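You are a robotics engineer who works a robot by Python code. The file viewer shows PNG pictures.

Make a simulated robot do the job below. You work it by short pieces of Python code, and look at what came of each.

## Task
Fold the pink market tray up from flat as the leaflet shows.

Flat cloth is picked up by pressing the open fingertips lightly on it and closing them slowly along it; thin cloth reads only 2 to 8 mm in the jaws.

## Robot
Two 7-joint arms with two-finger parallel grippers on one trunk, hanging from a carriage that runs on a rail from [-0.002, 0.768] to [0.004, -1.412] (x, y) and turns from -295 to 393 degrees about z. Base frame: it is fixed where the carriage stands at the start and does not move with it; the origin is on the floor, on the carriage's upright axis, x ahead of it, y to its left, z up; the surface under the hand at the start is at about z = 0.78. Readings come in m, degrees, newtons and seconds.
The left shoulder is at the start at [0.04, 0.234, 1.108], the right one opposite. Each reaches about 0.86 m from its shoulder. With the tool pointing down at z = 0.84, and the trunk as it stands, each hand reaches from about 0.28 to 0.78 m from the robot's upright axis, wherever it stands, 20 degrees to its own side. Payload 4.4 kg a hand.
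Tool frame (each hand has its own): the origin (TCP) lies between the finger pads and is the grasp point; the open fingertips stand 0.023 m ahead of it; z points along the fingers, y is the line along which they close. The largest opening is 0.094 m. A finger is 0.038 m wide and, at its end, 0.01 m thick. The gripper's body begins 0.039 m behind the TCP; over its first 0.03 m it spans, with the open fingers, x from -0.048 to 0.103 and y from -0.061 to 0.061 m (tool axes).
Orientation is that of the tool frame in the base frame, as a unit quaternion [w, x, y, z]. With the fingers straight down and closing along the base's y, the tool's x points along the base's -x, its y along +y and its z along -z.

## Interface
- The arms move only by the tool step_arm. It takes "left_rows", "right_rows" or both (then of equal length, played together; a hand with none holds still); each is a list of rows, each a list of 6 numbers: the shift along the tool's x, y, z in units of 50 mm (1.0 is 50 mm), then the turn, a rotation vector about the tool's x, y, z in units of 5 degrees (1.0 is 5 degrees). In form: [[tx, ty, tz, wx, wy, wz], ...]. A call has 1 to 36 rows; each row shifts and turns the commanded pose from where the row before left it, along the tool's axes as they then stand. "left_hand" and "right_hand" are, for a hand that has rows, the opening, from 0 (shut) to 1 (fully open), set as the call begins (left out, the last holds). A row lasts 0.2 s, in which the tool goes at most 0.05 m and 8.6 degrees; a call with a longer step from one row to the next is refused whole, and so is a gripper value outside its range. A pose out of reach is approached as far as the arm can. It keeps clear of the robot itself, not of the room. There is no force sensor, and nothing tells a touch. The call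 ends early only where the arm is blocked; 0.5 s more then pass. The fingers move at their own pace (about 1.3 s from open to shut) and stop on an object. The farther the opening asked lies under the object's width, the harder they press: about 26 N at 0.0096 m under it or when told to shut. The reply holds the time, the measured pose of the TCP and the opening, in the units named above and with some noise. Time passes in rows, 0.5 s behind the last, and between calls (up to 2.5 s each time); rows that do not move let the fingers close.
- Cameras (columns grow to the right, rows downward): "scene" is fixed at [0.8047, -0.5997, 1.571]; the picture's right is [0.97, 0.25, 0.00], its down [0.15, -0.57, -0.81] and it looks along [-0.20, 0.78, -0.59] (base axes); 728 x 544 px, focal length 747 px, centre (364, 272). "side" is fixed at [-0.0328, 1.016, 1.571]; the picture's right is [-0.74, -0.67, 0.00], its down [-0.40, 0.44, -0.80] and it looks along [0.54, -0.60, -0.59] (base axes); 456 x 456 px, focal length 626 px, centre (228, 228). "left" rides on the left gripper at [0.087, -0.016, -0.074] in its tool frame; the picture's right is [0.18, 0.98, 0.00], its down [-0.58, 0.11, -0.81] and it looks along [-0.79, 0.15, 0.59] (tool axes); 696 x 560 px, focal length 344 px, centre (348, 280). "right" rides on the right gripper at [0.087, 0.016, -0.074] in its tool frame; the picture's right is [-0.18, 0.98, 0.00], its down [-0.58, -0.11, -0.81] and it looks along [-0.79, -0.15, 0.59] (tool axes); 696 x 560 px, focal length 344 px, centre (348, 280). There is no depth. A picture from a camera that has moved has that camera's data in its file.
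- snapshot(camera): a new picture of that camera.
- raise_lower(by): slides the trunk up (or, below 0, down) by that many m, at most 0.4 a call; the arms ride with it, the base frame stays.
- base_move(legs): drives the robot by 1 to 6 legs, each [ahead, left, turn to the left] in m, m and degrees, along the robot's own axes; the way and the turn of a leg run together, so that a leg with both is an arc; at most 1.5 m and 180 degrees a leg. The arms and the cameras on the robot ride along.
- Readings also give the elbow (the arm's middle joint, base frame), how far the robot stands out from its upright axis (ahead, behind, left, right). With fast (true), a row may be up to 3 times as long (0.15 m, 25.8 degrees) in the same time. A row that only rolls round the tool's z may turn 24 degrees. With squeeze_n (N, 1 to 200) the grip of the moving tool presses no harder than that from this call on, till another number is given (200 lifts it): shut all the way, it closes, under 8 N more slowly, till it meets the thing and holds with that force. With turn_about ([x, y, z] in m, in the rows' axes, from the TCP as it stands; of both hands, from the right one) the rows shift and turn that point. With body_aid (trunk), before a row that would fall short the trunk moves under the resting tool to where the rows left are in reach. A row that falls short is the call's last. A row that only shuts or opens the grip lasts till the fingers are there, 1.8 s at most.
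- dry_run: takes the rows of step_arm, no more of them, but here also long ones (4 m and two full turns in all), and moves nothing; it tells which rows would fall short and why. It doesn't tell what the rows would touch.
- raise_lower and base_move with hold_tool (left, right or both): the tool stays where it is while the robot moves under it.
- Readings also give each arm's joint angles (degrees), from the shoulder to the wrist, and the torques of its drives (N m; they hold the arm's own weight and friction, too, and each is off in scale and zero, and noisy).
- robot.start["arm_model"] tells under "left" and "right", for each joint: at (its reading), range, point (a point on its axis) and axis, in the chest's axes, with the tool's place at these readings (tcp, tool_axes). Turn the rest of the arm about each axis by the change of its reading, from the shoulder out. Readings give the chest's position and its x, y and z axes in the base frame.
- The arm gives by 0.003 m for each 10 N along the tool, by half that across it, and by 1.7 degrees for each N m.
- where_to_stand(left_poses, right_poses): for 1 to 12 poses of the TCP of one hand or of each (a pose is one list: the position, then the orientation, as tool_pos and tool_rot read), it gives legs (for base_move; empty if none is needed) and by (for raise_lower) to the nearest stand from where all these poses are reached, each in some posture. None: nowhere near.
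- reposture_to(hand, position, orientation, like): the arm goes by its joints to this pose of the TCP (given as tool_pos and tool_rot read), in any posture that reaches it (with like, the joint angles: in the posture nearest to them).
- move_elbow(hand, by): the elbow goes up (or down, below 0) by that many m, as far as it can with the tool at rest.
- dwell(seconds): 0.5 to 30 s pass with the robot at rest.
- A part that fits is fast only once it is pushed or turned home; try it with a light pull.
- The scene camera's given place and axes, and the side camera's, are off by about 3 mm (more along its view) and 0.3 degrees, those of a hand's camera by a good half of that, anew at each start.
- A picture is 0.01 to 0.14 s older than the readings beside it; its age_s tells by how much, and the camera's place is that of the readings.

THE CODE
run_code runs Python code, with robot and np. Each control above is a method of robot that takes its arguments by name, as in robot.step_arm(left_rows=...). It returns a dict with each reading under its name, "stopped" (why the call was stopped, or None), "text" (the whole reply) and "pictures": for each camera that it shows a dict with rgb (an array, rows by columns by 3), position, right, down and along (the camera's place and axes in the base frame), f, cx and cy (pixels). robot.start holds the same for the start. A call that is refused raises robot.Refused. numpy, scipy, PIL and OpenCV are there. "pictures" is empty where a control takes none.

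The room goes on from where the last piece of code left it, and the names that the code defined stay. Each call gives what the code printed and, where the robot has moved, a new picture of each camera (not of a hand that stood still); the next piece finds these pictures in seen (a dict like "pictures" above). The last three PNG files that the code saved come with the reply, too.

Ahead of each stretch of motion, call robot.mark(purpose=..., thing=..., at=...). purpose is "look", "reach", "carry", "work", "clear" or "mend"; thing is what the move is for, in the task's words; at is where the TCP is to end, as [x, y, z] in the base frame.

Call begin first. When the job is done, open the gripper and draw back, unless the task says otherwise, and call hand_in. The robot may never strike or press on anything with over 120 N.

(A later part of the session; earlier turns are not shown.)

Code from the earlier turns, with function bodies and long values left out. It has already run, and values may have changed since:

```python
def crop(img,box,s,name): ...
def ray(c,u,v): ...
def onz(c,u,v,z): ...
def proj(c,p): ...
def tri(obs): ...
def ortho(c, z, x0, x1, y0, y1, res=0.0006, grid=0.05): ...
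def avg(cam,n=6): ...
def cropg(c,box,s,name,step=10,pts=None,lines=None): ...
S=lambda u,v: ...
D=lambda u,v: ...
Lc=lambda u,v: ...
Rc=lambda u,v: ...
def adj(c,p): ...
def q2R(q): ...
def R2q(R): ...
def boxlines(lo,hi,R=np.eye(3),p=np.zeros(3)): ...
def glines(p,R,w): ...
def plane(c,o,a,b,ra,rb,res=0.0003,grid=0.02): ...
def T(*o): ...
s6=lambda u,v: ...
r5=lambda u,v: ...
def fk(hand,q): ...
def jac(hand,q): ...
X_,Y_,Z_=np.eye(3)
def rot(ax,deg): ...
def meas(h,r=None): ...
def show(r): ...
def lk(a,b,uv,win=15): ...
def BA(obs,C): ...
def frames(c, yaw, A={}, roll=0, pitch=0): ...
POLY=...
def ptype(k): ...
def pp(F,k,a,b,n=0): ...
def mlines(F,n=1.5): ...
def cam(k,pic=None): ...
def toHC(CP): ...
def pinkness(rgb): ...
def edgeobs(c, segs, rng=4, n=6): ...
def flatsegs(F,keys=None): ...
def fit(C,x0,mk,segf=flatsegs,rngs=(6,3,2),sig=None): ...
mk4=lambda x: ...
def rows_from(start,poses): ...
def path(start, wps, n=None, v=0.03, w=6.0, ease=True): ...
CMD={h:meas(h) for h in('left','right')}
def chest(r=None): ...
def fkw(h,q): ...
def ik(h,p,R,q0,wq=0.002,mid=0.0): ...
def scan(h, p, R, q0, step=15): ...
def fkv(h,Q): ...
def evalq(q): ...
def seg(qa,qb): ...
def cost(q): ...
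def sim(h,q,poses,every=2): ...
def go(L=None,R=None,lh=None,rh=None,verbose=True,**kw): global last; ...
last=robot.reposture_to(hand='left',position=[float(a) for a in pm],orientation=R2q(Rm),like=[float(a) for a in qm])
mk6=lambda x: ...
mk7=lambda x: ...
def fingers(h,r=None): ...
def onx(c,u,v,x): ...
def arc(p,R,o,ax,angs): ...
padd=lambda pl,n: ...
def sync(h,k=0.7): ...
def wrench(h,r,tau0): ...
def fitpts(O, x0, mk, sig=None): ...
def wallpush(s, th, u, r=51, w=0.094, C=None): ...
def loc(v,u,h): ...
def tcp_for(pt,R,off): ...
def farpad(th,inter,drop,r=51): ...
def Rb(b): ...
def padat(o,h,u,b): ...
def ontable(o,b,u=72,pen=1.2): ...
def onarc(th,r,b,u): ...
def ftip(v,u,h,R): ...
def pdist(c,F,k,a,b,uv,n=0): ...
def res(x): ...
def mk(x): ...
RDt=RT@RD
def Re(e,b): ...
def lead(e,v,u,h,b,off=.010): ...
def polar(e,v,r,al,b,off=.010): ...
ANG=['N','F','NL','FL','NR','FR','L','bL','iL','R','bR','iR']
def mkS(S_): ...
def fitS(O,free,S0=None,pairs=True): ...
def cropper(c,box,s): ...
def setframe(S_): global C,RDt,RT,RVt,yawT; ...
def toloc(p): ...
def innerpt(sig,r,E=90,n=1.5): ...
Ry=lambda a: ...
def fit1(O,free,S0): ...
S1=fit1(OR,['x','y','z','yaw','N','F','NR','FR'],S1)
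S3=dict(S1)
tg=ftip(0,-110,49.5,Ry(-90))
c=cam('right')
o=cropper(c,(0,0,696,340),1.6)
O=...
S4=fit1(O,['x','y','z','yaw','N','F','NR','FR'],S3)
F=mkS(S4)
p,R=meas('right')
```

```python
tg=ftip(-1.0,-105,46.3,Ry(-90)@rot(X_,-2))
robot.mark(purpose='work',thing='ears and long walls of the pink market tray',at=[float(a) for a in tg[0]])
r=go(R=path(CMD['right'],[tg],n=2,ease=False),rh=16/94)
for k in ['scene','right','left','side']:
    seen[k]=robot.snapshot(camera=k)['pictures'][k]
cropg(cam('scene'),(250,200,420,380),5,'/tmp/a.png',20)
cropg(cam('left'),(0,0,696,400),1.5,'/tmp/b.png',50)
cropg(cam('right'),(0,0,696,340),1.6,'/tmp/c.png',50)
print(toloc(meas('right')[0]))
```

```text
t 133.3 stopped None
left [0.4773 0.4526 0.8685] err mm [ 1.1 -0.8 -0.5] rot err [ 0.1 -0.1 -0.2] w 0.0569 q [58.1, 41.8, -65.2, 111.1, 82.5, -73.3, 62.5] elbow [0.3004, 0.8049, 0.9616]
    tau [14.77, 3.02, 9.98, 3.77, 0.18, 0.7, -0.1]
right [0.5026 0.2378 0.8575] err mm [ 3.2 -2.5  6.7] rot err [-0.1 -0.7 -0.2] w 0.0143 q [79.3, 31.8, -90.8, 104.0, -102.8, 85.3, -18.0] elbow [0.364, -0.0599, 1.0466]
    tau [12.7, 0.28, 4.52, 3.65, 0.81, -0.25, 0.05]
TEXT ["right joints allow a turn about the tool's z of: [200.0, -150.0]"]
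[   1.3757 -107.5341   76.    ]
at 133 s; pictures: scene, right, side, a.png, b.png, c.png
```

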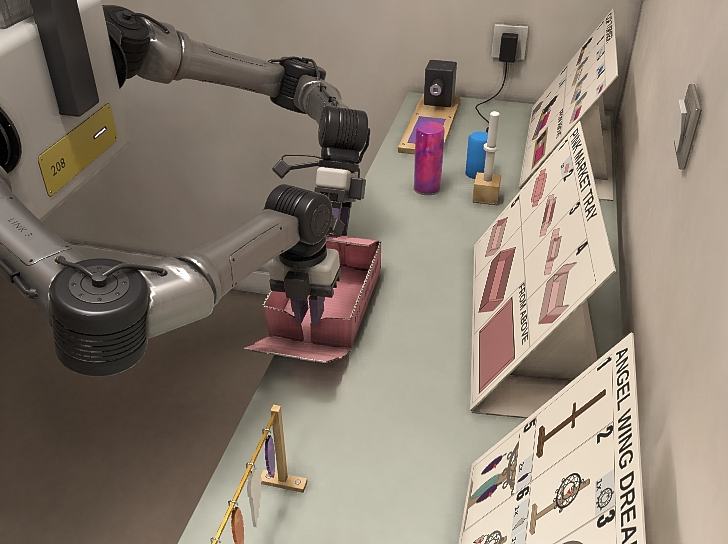

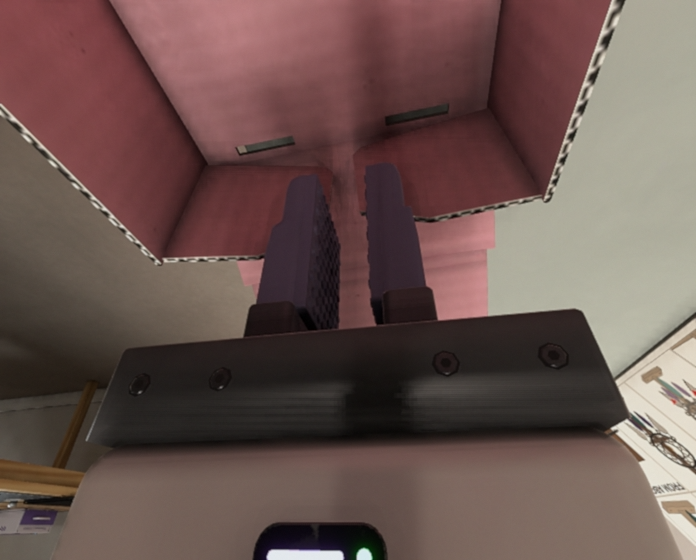

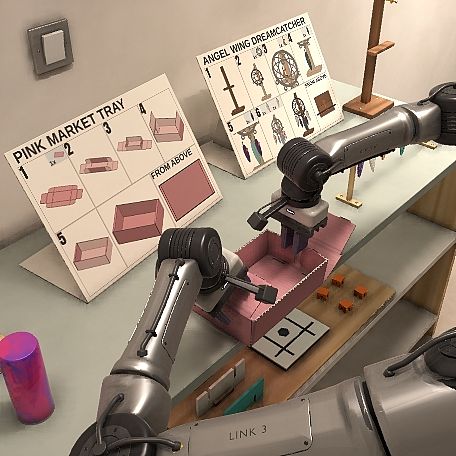

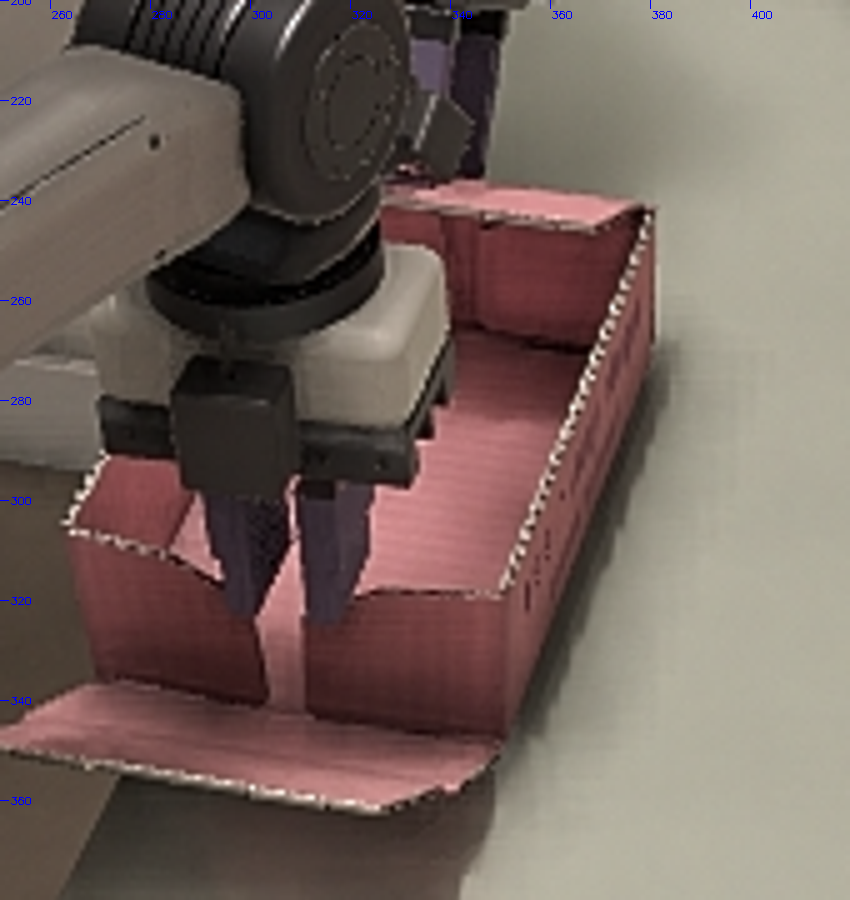

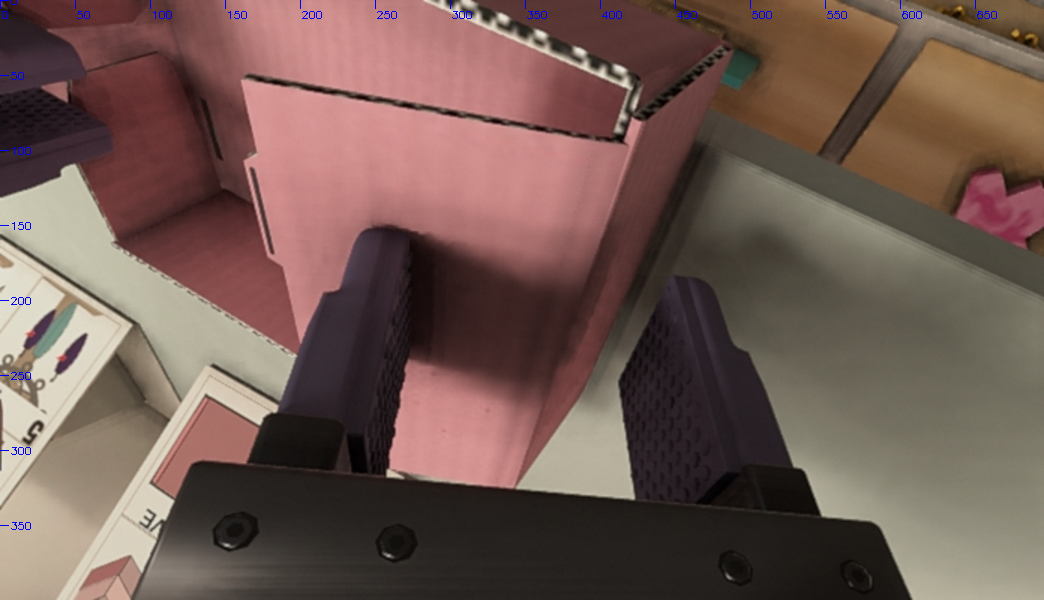

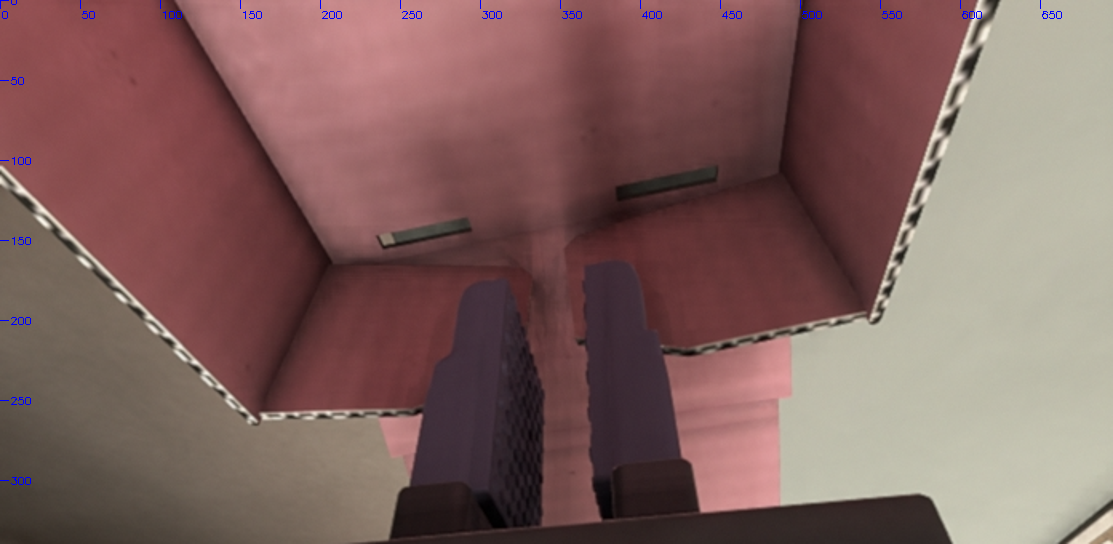

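```python
c=cam('right');o=cropper(c,(0,0,696,340),1.6)
O=[o(256,421,'N',62,-104.5,0),o(875,321,'F',62,-104.5,0),o(331,263,'B',-65.5,-103,1.5),o(780,173,'B',65.5,-103,1.5),
   o(376,236,'B',-49,-99,1.5),o(467,219,'B',-22,-99,1.5),o(616,187,'B',22,-99,1.5),o(717,166,'B',49,-99,1.5),
   o(578,341,'FR',62.5,44.5,0),o(565,252,'FR',62.5,6,1.5),o(530,276,'NR',62.5,6,1.5)]
S5=fit1(O,['x','y','z','yaw','N','F','NR','FR'],S4)
F=mkS(S5)
p,R=meas('right')
for k in('NR','FR'): print(k,R.T@(pp(F,k,62.5,44.5)-p)*1000,R.T@(pp(F,k,38,58)-p)*1000)
cropg(cam('left'),(130,0,530,240),3,'/tmp/a.png',20)
cropg(cam('side'),(180,200,370,360),5,'/tmp/b.png',20)
cropg(cam('scene'),(310,220,400,290),10,'/tmp/c.png',10)
```

```text
{'x': 0.5009, 'y': 0.3421, 'z': 0.7842, 'yaw': 0.9, 'N': 84.9, 'F': 88.6, 'NR': 79.5, 'FR': 83.2} [-0.2 -0.  -0.4 -0.6 -0.3 -1.8 -0.9 -1.8  0.1  1.2 -1.4  0.5  1.2  1.   0.3  1.5  0.4  1.6  0.3 -1.8  1.1 -0.1]
NR [-11.7835 -10.8896  23.3938] [ -7.4554 -35.5449  10.9085]
FR [-7.7127  4.7145 27.9117] [-4.7598 29.9247 16.1547]
at 133 s; pictures: a.png, b.png, c.png
```

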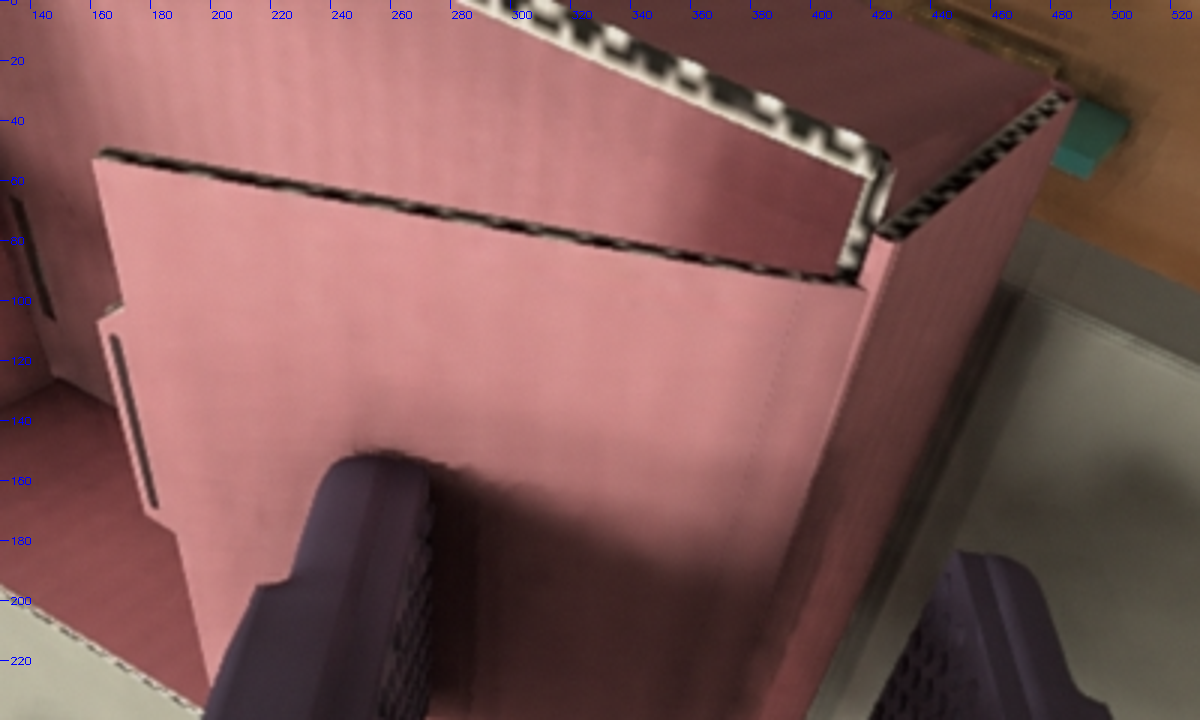

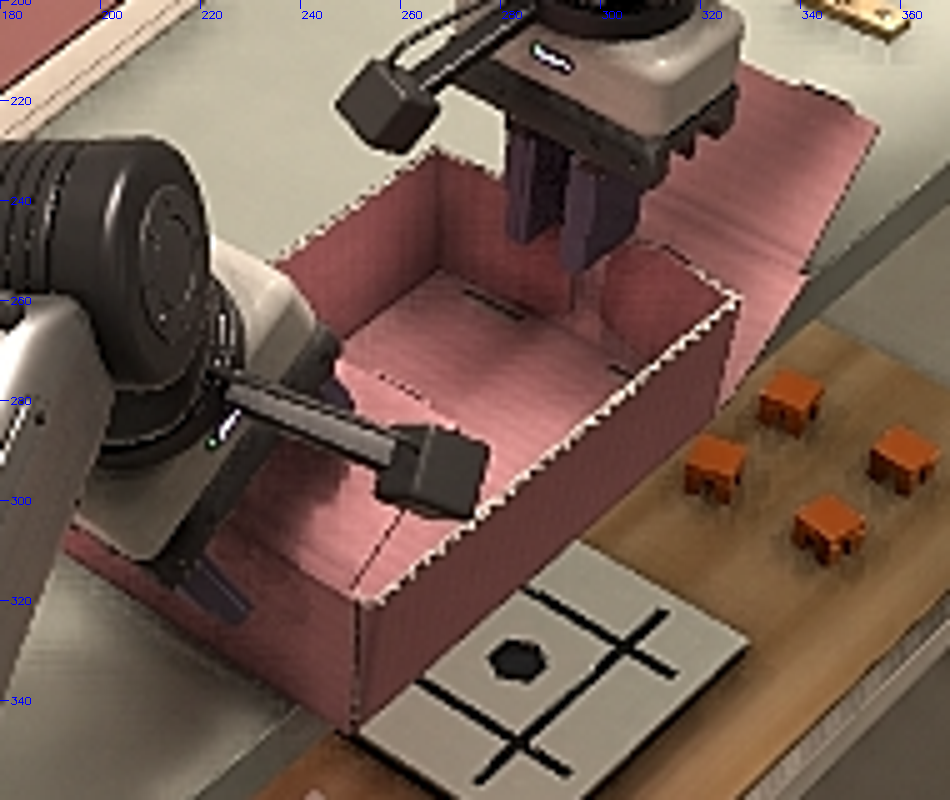

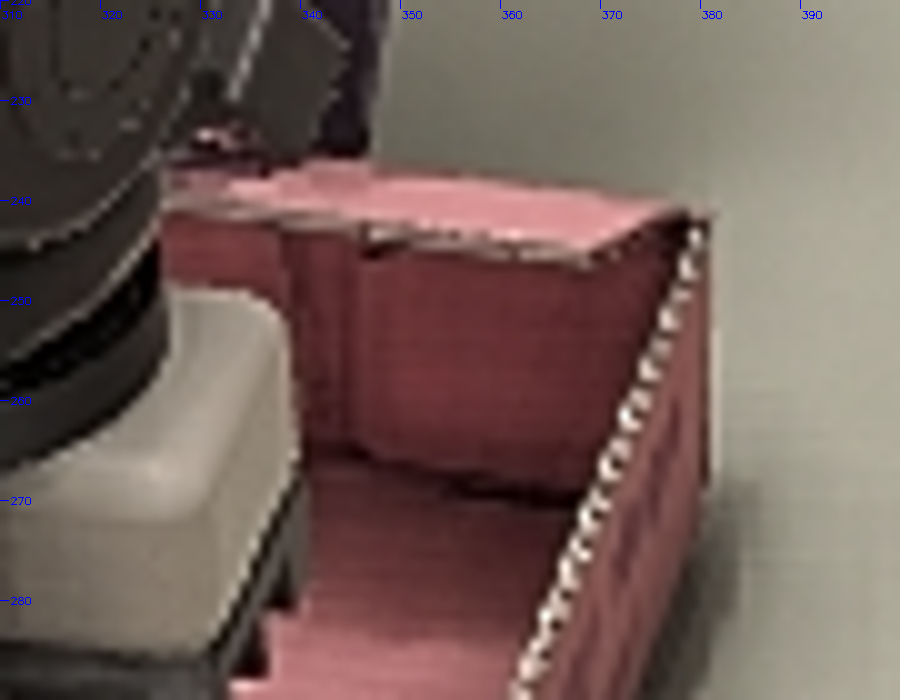

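```python
c=cam('left');o=cropper(c,(130,0,530,240),3)
O=[o(95,160,'iL',61,-61,-1.5),o(98,322,'iL',64,-46,-1.5),o(146,514,'iL',64,-24,-1.5),o(177,533,'iL',61,-23,-1.5),
   o(866,288,'bL',0,-64,-1.5),o(897,238,'L',64,-67.5,-1.5),o(872,232,'L',64,-67.5,1.5),o(1075,98,'L',0,-67.5,-1.5),o(878,158,'N',62,104.5,0)]
cs=cam('scene');o=cropper(cs,(310,220,400,290),10)
O+=[o(590,256,'iL',61,61,0),o(712,215,'L',64,67.5,-1.5),o(710,478,'L',0,67.5,-1.5)]
cd=cam('side');o=cropper(cd,(180,200,370,360),5)
O+=[o(352,735,'L',0,-67.5,-1.5),o(356,596,'L',64,-67.5,-1.5),o(738,295,'N',62,-104.5,0),o(435,148,'F',62,-104.5,0)]
S5b=dict(S5);S5b['z']=.7815
S6=fitS(O,['x','y','yaw','N','L','bL','iL'],S5b)
F=mkS(S6)
cropg(c,(0,0,696,400),1.6,'/tmp/a.png',50,lines=mlines(F,-1.5)+fingers('left'))
setframe(S6)
p,R=meas('left');w=last['left_gripper_width']
print('pad edge',toloc(p+R@[0,-w/2,.023]),'lead',toloc(p+R@[0,-w/2-.01,.023]),'outer pad edge',toloc(p+R@[0,w/2,.023]))
print('hinges',toloc(F['bL'][0]),toloc(F['iL'][0]),toloc(pp(F,'iL',61,0)))
print('right tcp',toloc(meas('right')[0]))
```

```text
{'x': 0.4997, 'y': 0.3432, 'yaw': 0.8, 'N': 84.9, 'L': 90.5, 'bL': 36.6, 'iL': 27.8}
res [0.2 0.7 0.6 1.  0.1 1.9 2.3 2.5 0.2 1.1 0.7 4.6 0.4 0.7 0.7 1. ]
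pad edge [-21.048   73.5428  81.2481] lead [-21.0755  64.8745  86.2341] outer pad edge [-20.8913 122.8653  52.8777]
hinges [ -0.     106.6694  64.3664] [  0.     103.0276  69.1347] [ 0.     47.6817 94.783 ]
right tcp [   1.5097 -105.4418   76.    ]
at 133 s; pictures: a.png
```

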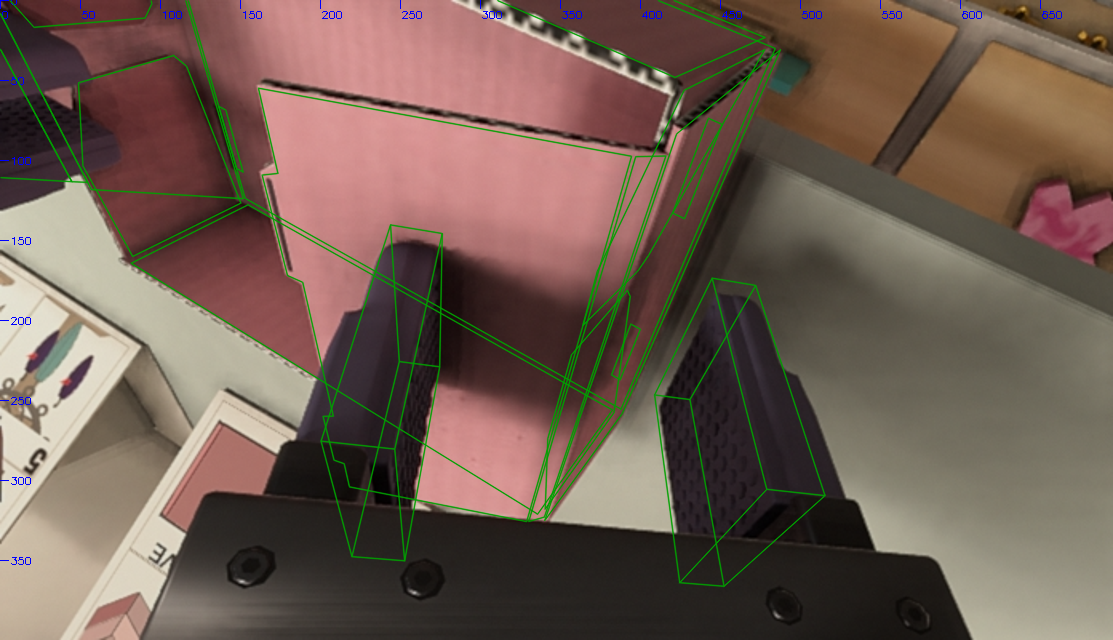

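```python
W=0.035;vL=-21.5
wps=[lead(1,vL,79.5,75.0,27,W/2),lead(1,vL,78.5,64,20,W/2),lead(1,vL,77.0,48,10,W/2)]
for p_,R_ in wps: print(toloc(p_+R_@[0,-W/2,.023]),toloc(p_+R_@[0,W/2,.023]))
robot.mark(purpose='work',thing='left inner wall of the pink market tray',at=[float(a) for a in wps[-1][0]])
r=go(L=path(CMD['left'],wps,n=7),lh=W/0.094)
for k in ['scene','right','left','side']:
    seen[k]=robot.snapshot(camera=k)['pictures'][k]
cropg(cam('scene'),(290,210,400,300),9,'/tmp/a.png',10)
cropg(cam('side'),(180,200,370,360),5,'/tmp/b.png',20)
cropg(cam('left'),(130,0,530,340),2.6,'/tmp/c.png',20)
```

```text
[-21.5  79.5  75. ] [-21.5    110.6852  59.1103]
[-21.5  78.5  64. ] [-21.5    111.3892  52.0293]
[-21.5  77.   48. ] [-21.5    111.4683  41.9223]
t 135.0 stopped None
left [0.4803 0.4414 0.8504] err mm [3.4 0.2 1.3] rot err [-0.4 -0.2 -0. ] w 0.0351 q [65.6, 34.6, -74.7, 108.5, 74.7, -87.2, 71.2] elbow [0.3419, 0.7679, 0.9818]
    tau [14.76, 1.88, 8.58, 2.67, 0.01, -0.02, -0.08]
right [0.5029 0.2377 0.8573] err mm [ 3.5 -2.6  6.5] rot err [-0.  -0.6 -0.2] w 0.0141 q [79.5, 31.8, -90.7, 104.1, -102.7, 85.4, -18.0] elbow [0.3641, -0.059, 1.0465]
    tau [13.49, 0.1, 4.51, 3.98, 0.74, -0.23, 0.07]
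TEXT ["left joints allow a turn about the tool's z of: [240.0, -110.0]"]
at 135 s; pictures: scene, left, side, a.png, b.png, c.png
```

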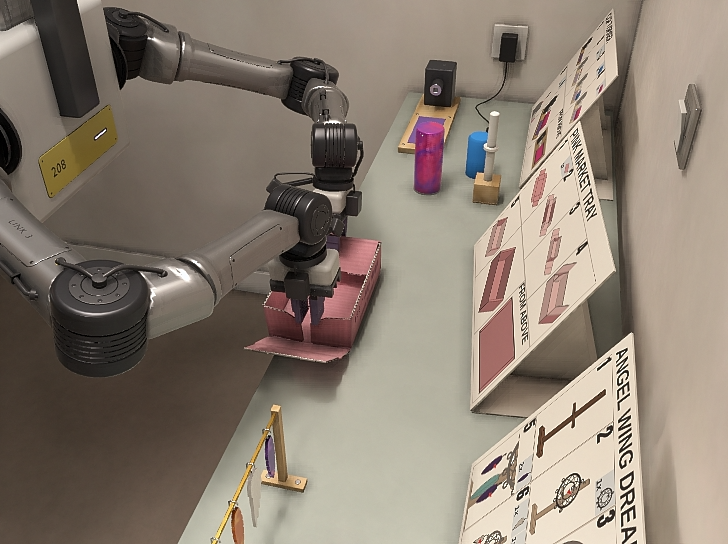

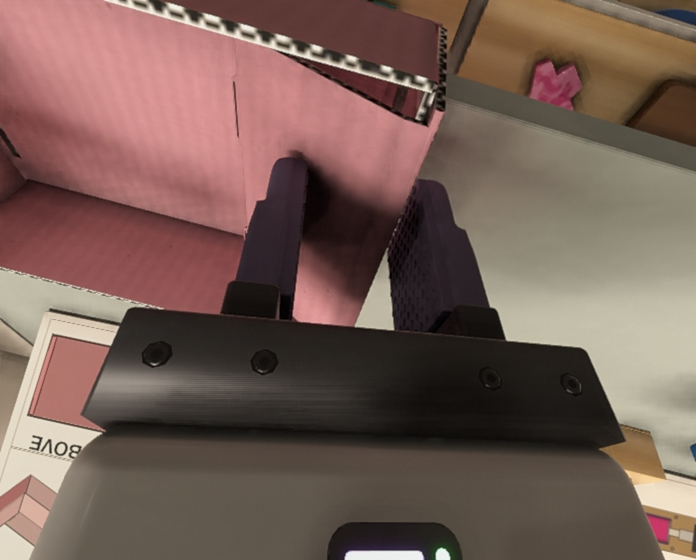

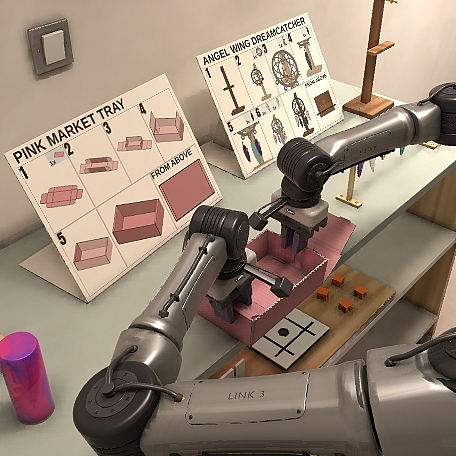

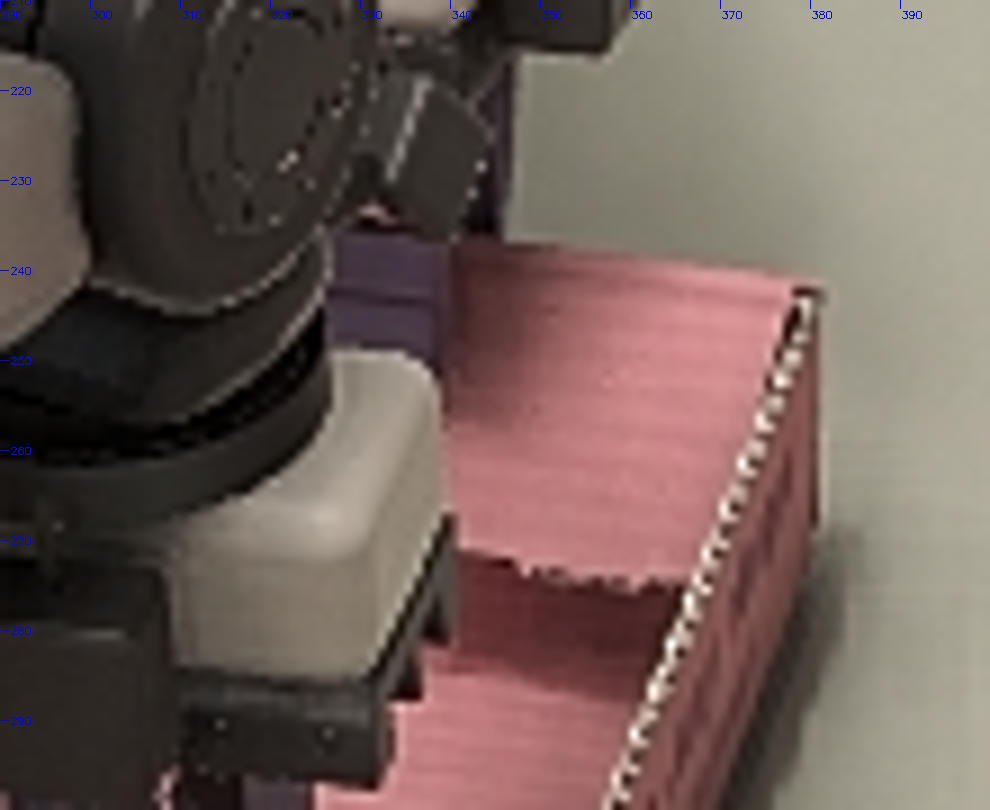

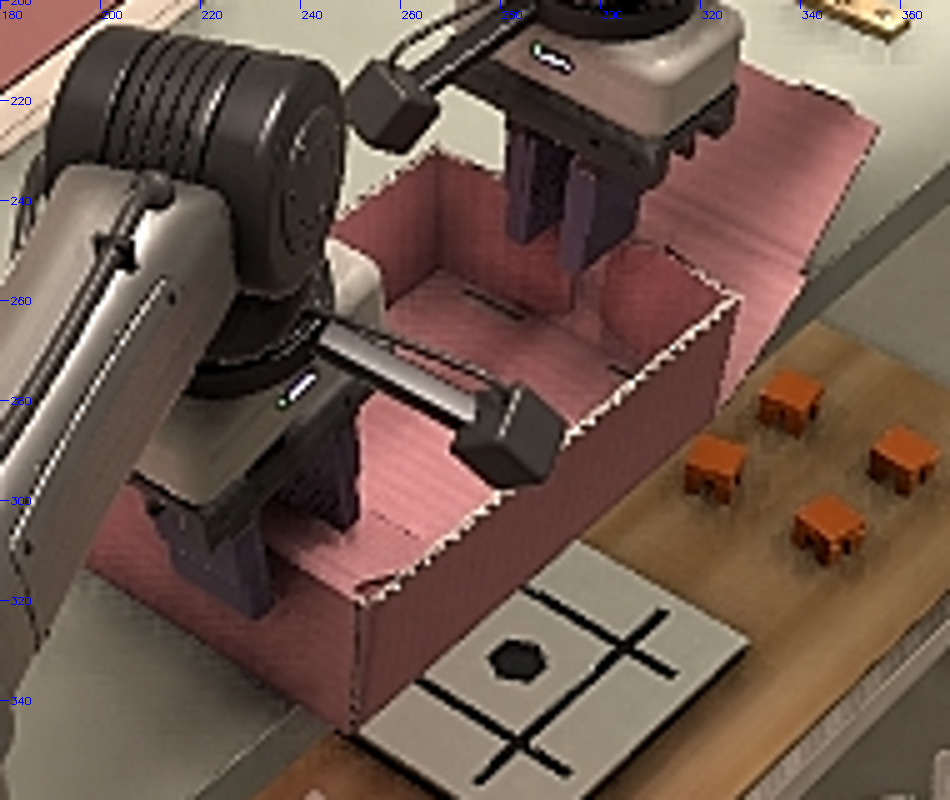

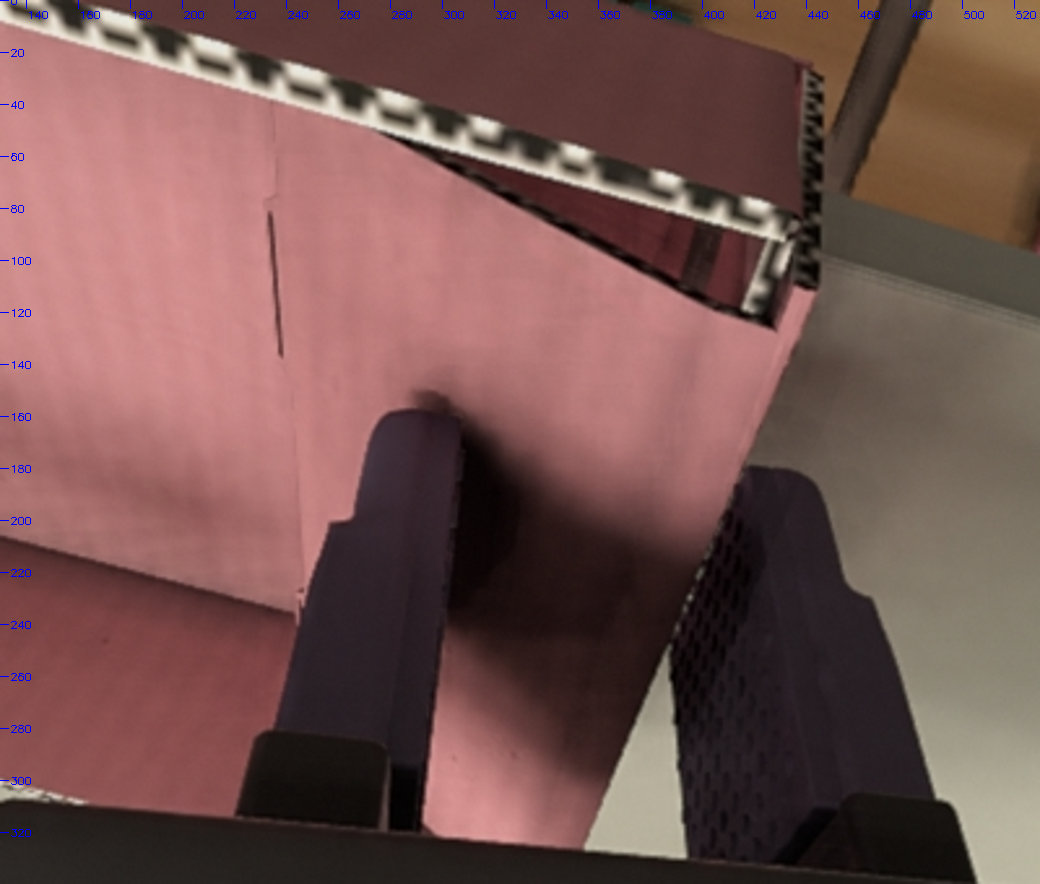

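```python
W=0.022
wps=[lead(1,vL,89.0,43,7,W/2,),lead(1,vL,88.5,32,2,W/2),lead(1,vL,88.5,19,0,W/2)]
pl=[wps[0]]+path(wps[0],wps[1:],n=4,ease=False)
for p_,R_ in pl: print(toloc(p_+R_@[0,-W/2,.023]),toloc(p_+R_@[0,W/2,.023]))
d=robot.dry_run(left_rows=rows_from(CMD['left'],pl));print(d['text'])
print([j['range'] for j in robot.start['arm_model']['left']['joints']] if 'joints' in robot.start['arm_model']['left'] else robot.start['arm_model']['left'])
```

```text
[-21.5  89.   43. ] [-21.5    110.836   40.3189]
[-21.5     88.6685  40.7282] [-21.5    110.5808  38.7654]
[-21.5     88.5106  35.8597] [-21.5    110.4755  34.6173]
[-21.5     88.4709  29.5266] [-21.5    110.4635  28.9545]
[-21.5  88.5  19. ] [-21.5 110.5  19. ]
every row is in reach
{'at': [-11.32, 107.0, 16.64, 115.47, 107.07, -87.08, 29.24], 'range': [[-66.0, 170.0], [-23.0, 147.0], [-147.0, 147.0], [2.0, 144.0], [-164.0, 164.0], [-115.0, 115.0], [-172.0, 172.0]], 'point': [[0.04, 0.1614, 0.0], [0.04, 0.2343, 0.0], [0.0464, 0.3418, 0.0322], [0.0925, 0.5899, 0.1099], [0.1984, 0.565, 0.1138], [0.3914, 0.4573, 0.1026], [0.3914, 0.4573, 0.0476]], 'axis': [[0.0, -1.0, 0.0], [0.9806, 0.0, -0.1962], [-0.0574, -0.9563, -0.2866], [0.1009, 0.2801, -0.9547], [-0.872, 0.4868, 0.0507], [-0.4874, -0.8732, -0.0001], [-0.0003, 0.0, 1.0]], 'slides': [False, False, False, False, False, False, False], 'tcp': [0.3914, 0.4573, -0.0594], 'tool_axes': [[-1.0, -0.0012, -0.0003], [-0.0012, 1.0, 0.0], [0.0003, 0.0, -1.0]]}
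at 135 s; pictures: scene, side
```

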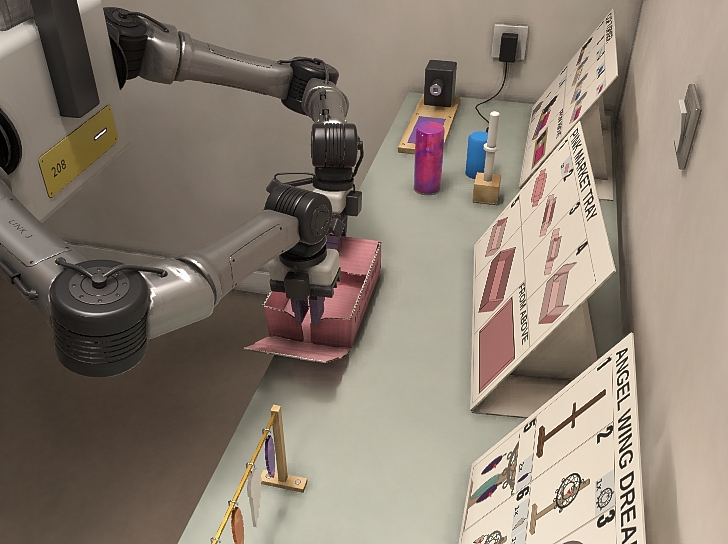

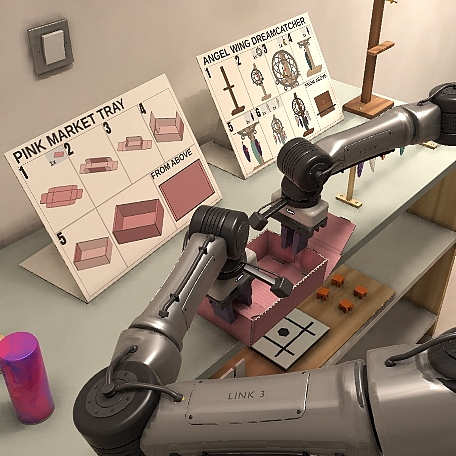

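```python
pl=[lead(1,vL,88.0,43,7,W/2),lead(1,vL,88.5,35,3.5,W/2),lead(1,vL,88.5,26,1,W/2),lead(1,vL,88.5,19,0,W/2)]
robot.mark(purpose='work',thing='left inner wall of the pink market tray',at=[float(a) for a in pl[-1][0]])
r=go(L=pl,lh=W/0.094)
def snaps(ks=('scene','right','left','side')):
    for k in ks: seen[k]=robot.snapshot(camera=k)['pictures'][k]
snaps()
cropg(cam('scene'),(290,210,400,300),9,'/tmp/a.png',10)
cropg(cam('side'),(180,200,370,360),5,'/tmp/b.png',20)
cropg(cam('left'),(130,0,530,340),2.6,'/tmp/c.png',20)
print(toloc(meas('left')[0]))
```

```text
t 136.2 stopped None
left [0.4787 0.4418 0.8261] err mm [ 1.8 -0.6  2.6] rot err [-0.2  0.1 -0.1] w 0.0234 q [66.7, 30.9, -79.6, 105.7, 70.5, -93.3, 73.2] elbow [0.3514, 0.7481, 0.9772]
    tau [13.95, 2.77, 8.21, 2.0, -0.32, -0.13, -0.17]
right [0.5025 0.2376 0.8571] err mm [ 3.1 -2.7  6.3] rot err [ 0.1 -0.7 -0.2] w 0.0145 q [79.4, 31.8, -90.7, 104.2, -102.8, 85.3, -17.9] elbow [0.3641, -0.059, 1.0465]
    tau [13.06, 0.32, 4.16, 3.24, 0.62, -0.17, 0.09]
TEXT ["left joints allow a turn about the tool's z of: [250.0, -110.0]"]
[-19.7092  98.8544  44.6   ]
at 136 s; pictures: scene, left, side, a.png, b.png, c.png
```

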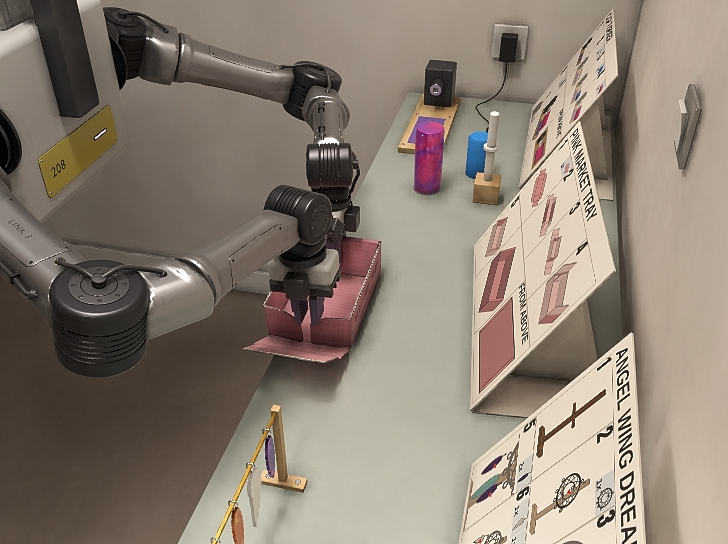

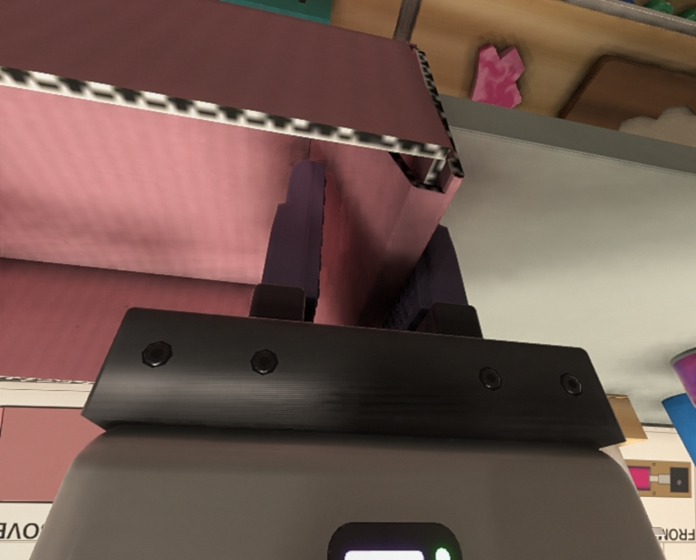

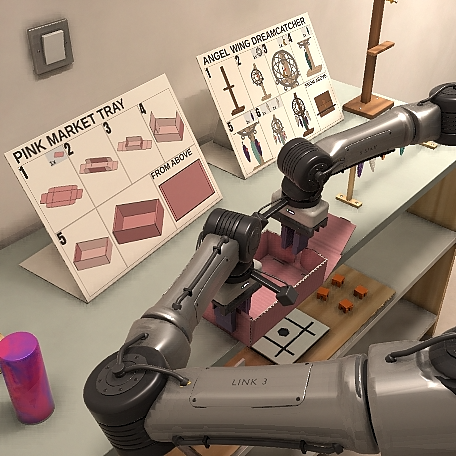

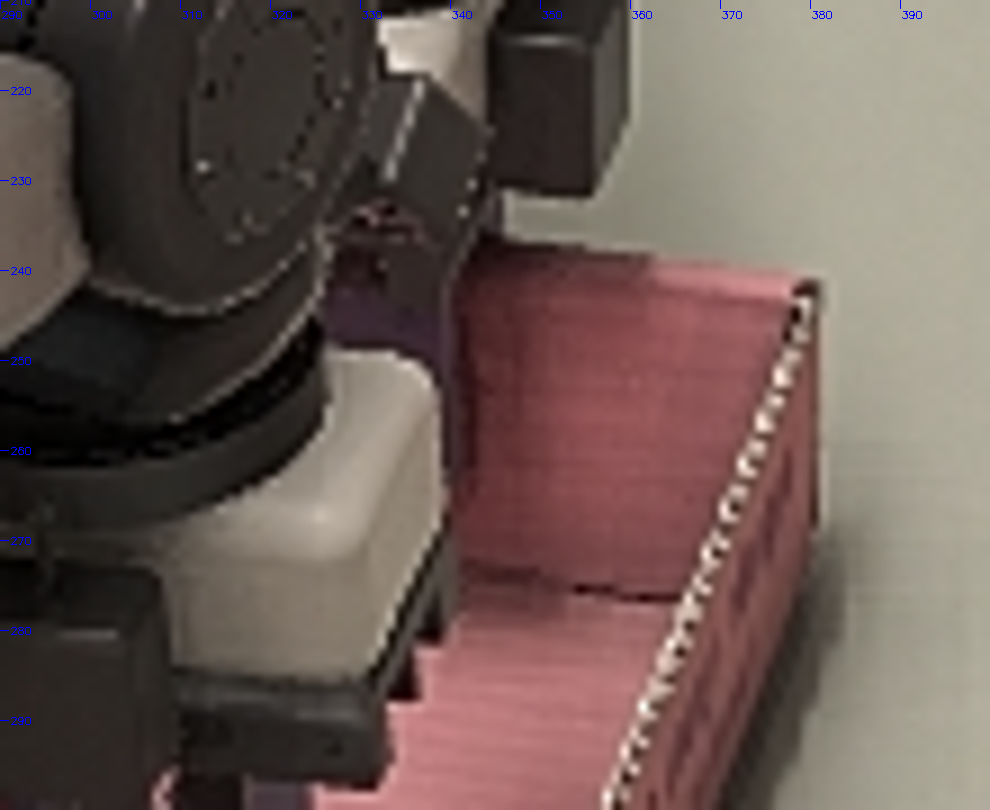

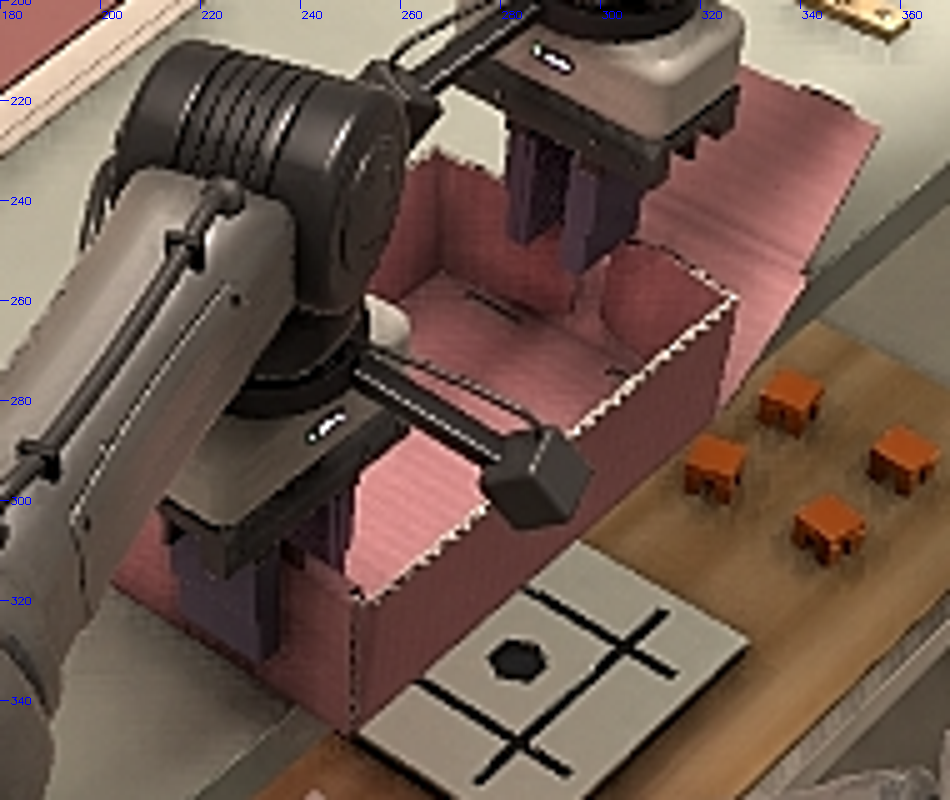

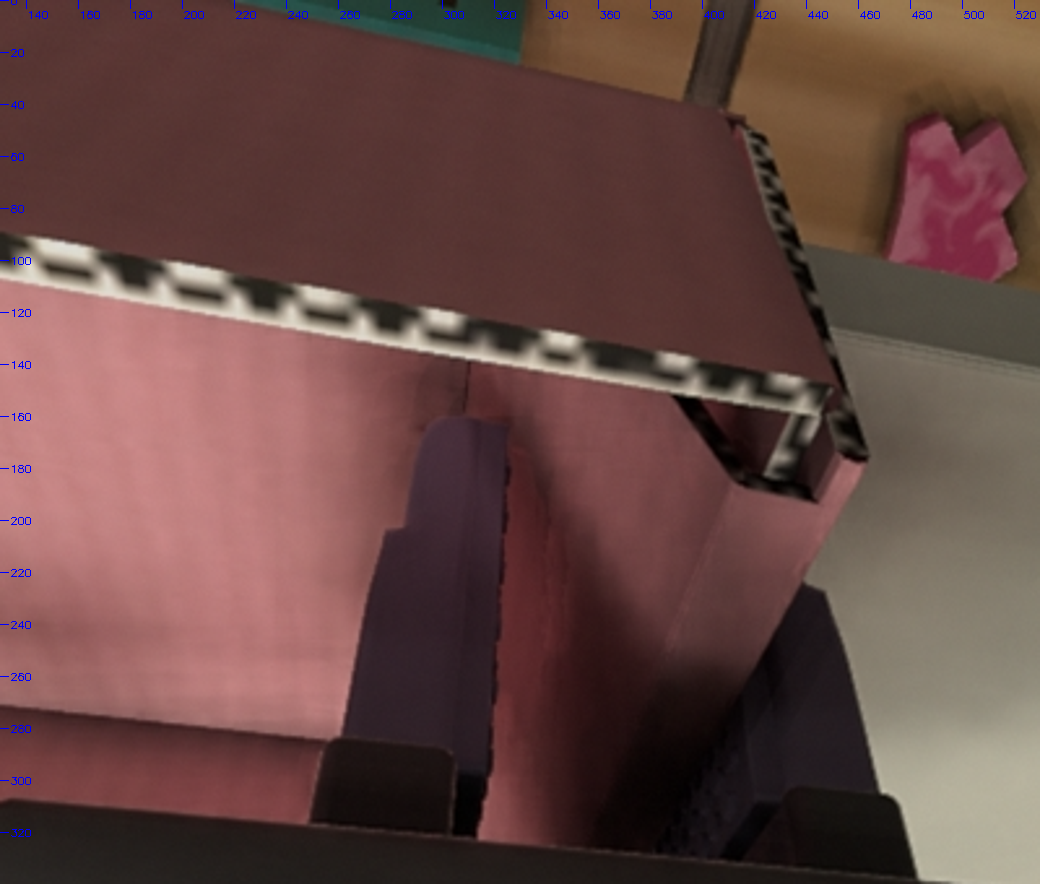

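```python
pl=[ftip(vL,103.0,20.5,RDt),ftip(vL,104.8,21,RDt),ftip(vL,104.8,21,RDt)]
robot.mark(purpose='work',thing='left inner wall of the pink market tray, tabs into slots',at=[float(a) for a in pl[-1][0]])
r=go(L=pl,lh=0)
print(r['text'])
snaps()
cropg(cam('scene'),(290,210,400,300),9,'/tmp/a.png',10)
cropg(cam('side'),(180,200,370,360),5,'/tmp/b.png',20)
cropg(cam('left'),(130,0,530,340),2.6,'/tmp/c.png',20)
print(toloc(meas('left')[0]))
```

```text
t 138.0 stopped None
left [0.4799 0.4482 0.8277] err mm [3.1 0.5 2.2] rot err [ 0.1  0.  -0.2] w 0.0088 q [66.7, 31.8, -79.4, 106.1, 70.6, -93.4, 72.6] elbow [0.3476, 0.7522, 0.9788]
    tau [15.56, 0.23, 8.5, 3.63, 0.18, 0.31, -0.01]
right [0.5012 0.2389 0.8565] err mm [ 1.8 -1.4  5.7] rot err [-0.3 -0.5 -0.2] w 0.0143 q [79.5, 31.7, -90.8, 104.1, -102.6, 85.6, -17.9] elbow [0.3674, -0.0593, 1.0463]
    tau [13.45, 0.41, 4.51, 2.53, 0.0, -0.38, 0.11]
TEXT ["left joints allow a turn about the tool's z of: [250.0, -110.0]"]
time: 138.0
left_tool_pos: [0.4799, 0.4482, 0.8277]
left_tool_rot: [0.0, -0.005, 1.0, 0.001]
left_gripper_width: 0.0088
left_joint angles: [66.7, 31.8, -79.4, 106.1, 70.6, -93.4, 72.6]
left_joint torques: [15.56, 0.23, 8.5, 3.63, 0.18, 0.31, -0.01]
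left_elbow: [0.3476, 0.7522, 0.9788]
right_tool_pos: [0.5012, 0.2389, 0.8565]
right_tool_rot: [0.017, 0.703, 0.711, 0.014]
right_gripper_width: 0.0143
right_joint angles: [79.5, 31.7, -90.8, 104.1, -102.6, 85.6, -17.9]
right_joint torques: [13.45, 0.41, 4.51, 2.53, 0.0, -0.38, 0.11]
right_elbow: [0.3674, -0.0593, 1.0463]
left joints allow a turn about the tool's z of: [250.0, -110.0]
trunk travel left (down, up): [-0.324, 0.446]
robot x, y, heading: [-0.0026, 0.3488, -0.5]
stands out: [0.549, 0.094, 0.475, 0.468]
chest position: [0.0007, 0.3462, 1.1072]
chest axes: [[1.0, -0.0042, 0.001], [0.0042, 1.0, 0.0], [-0.001, 0.0, 1.0]]
[-18.4253 105.2381  46.2   ]
at 138 s; pictures: scene, left, side, a.png, b.png, c.png
```

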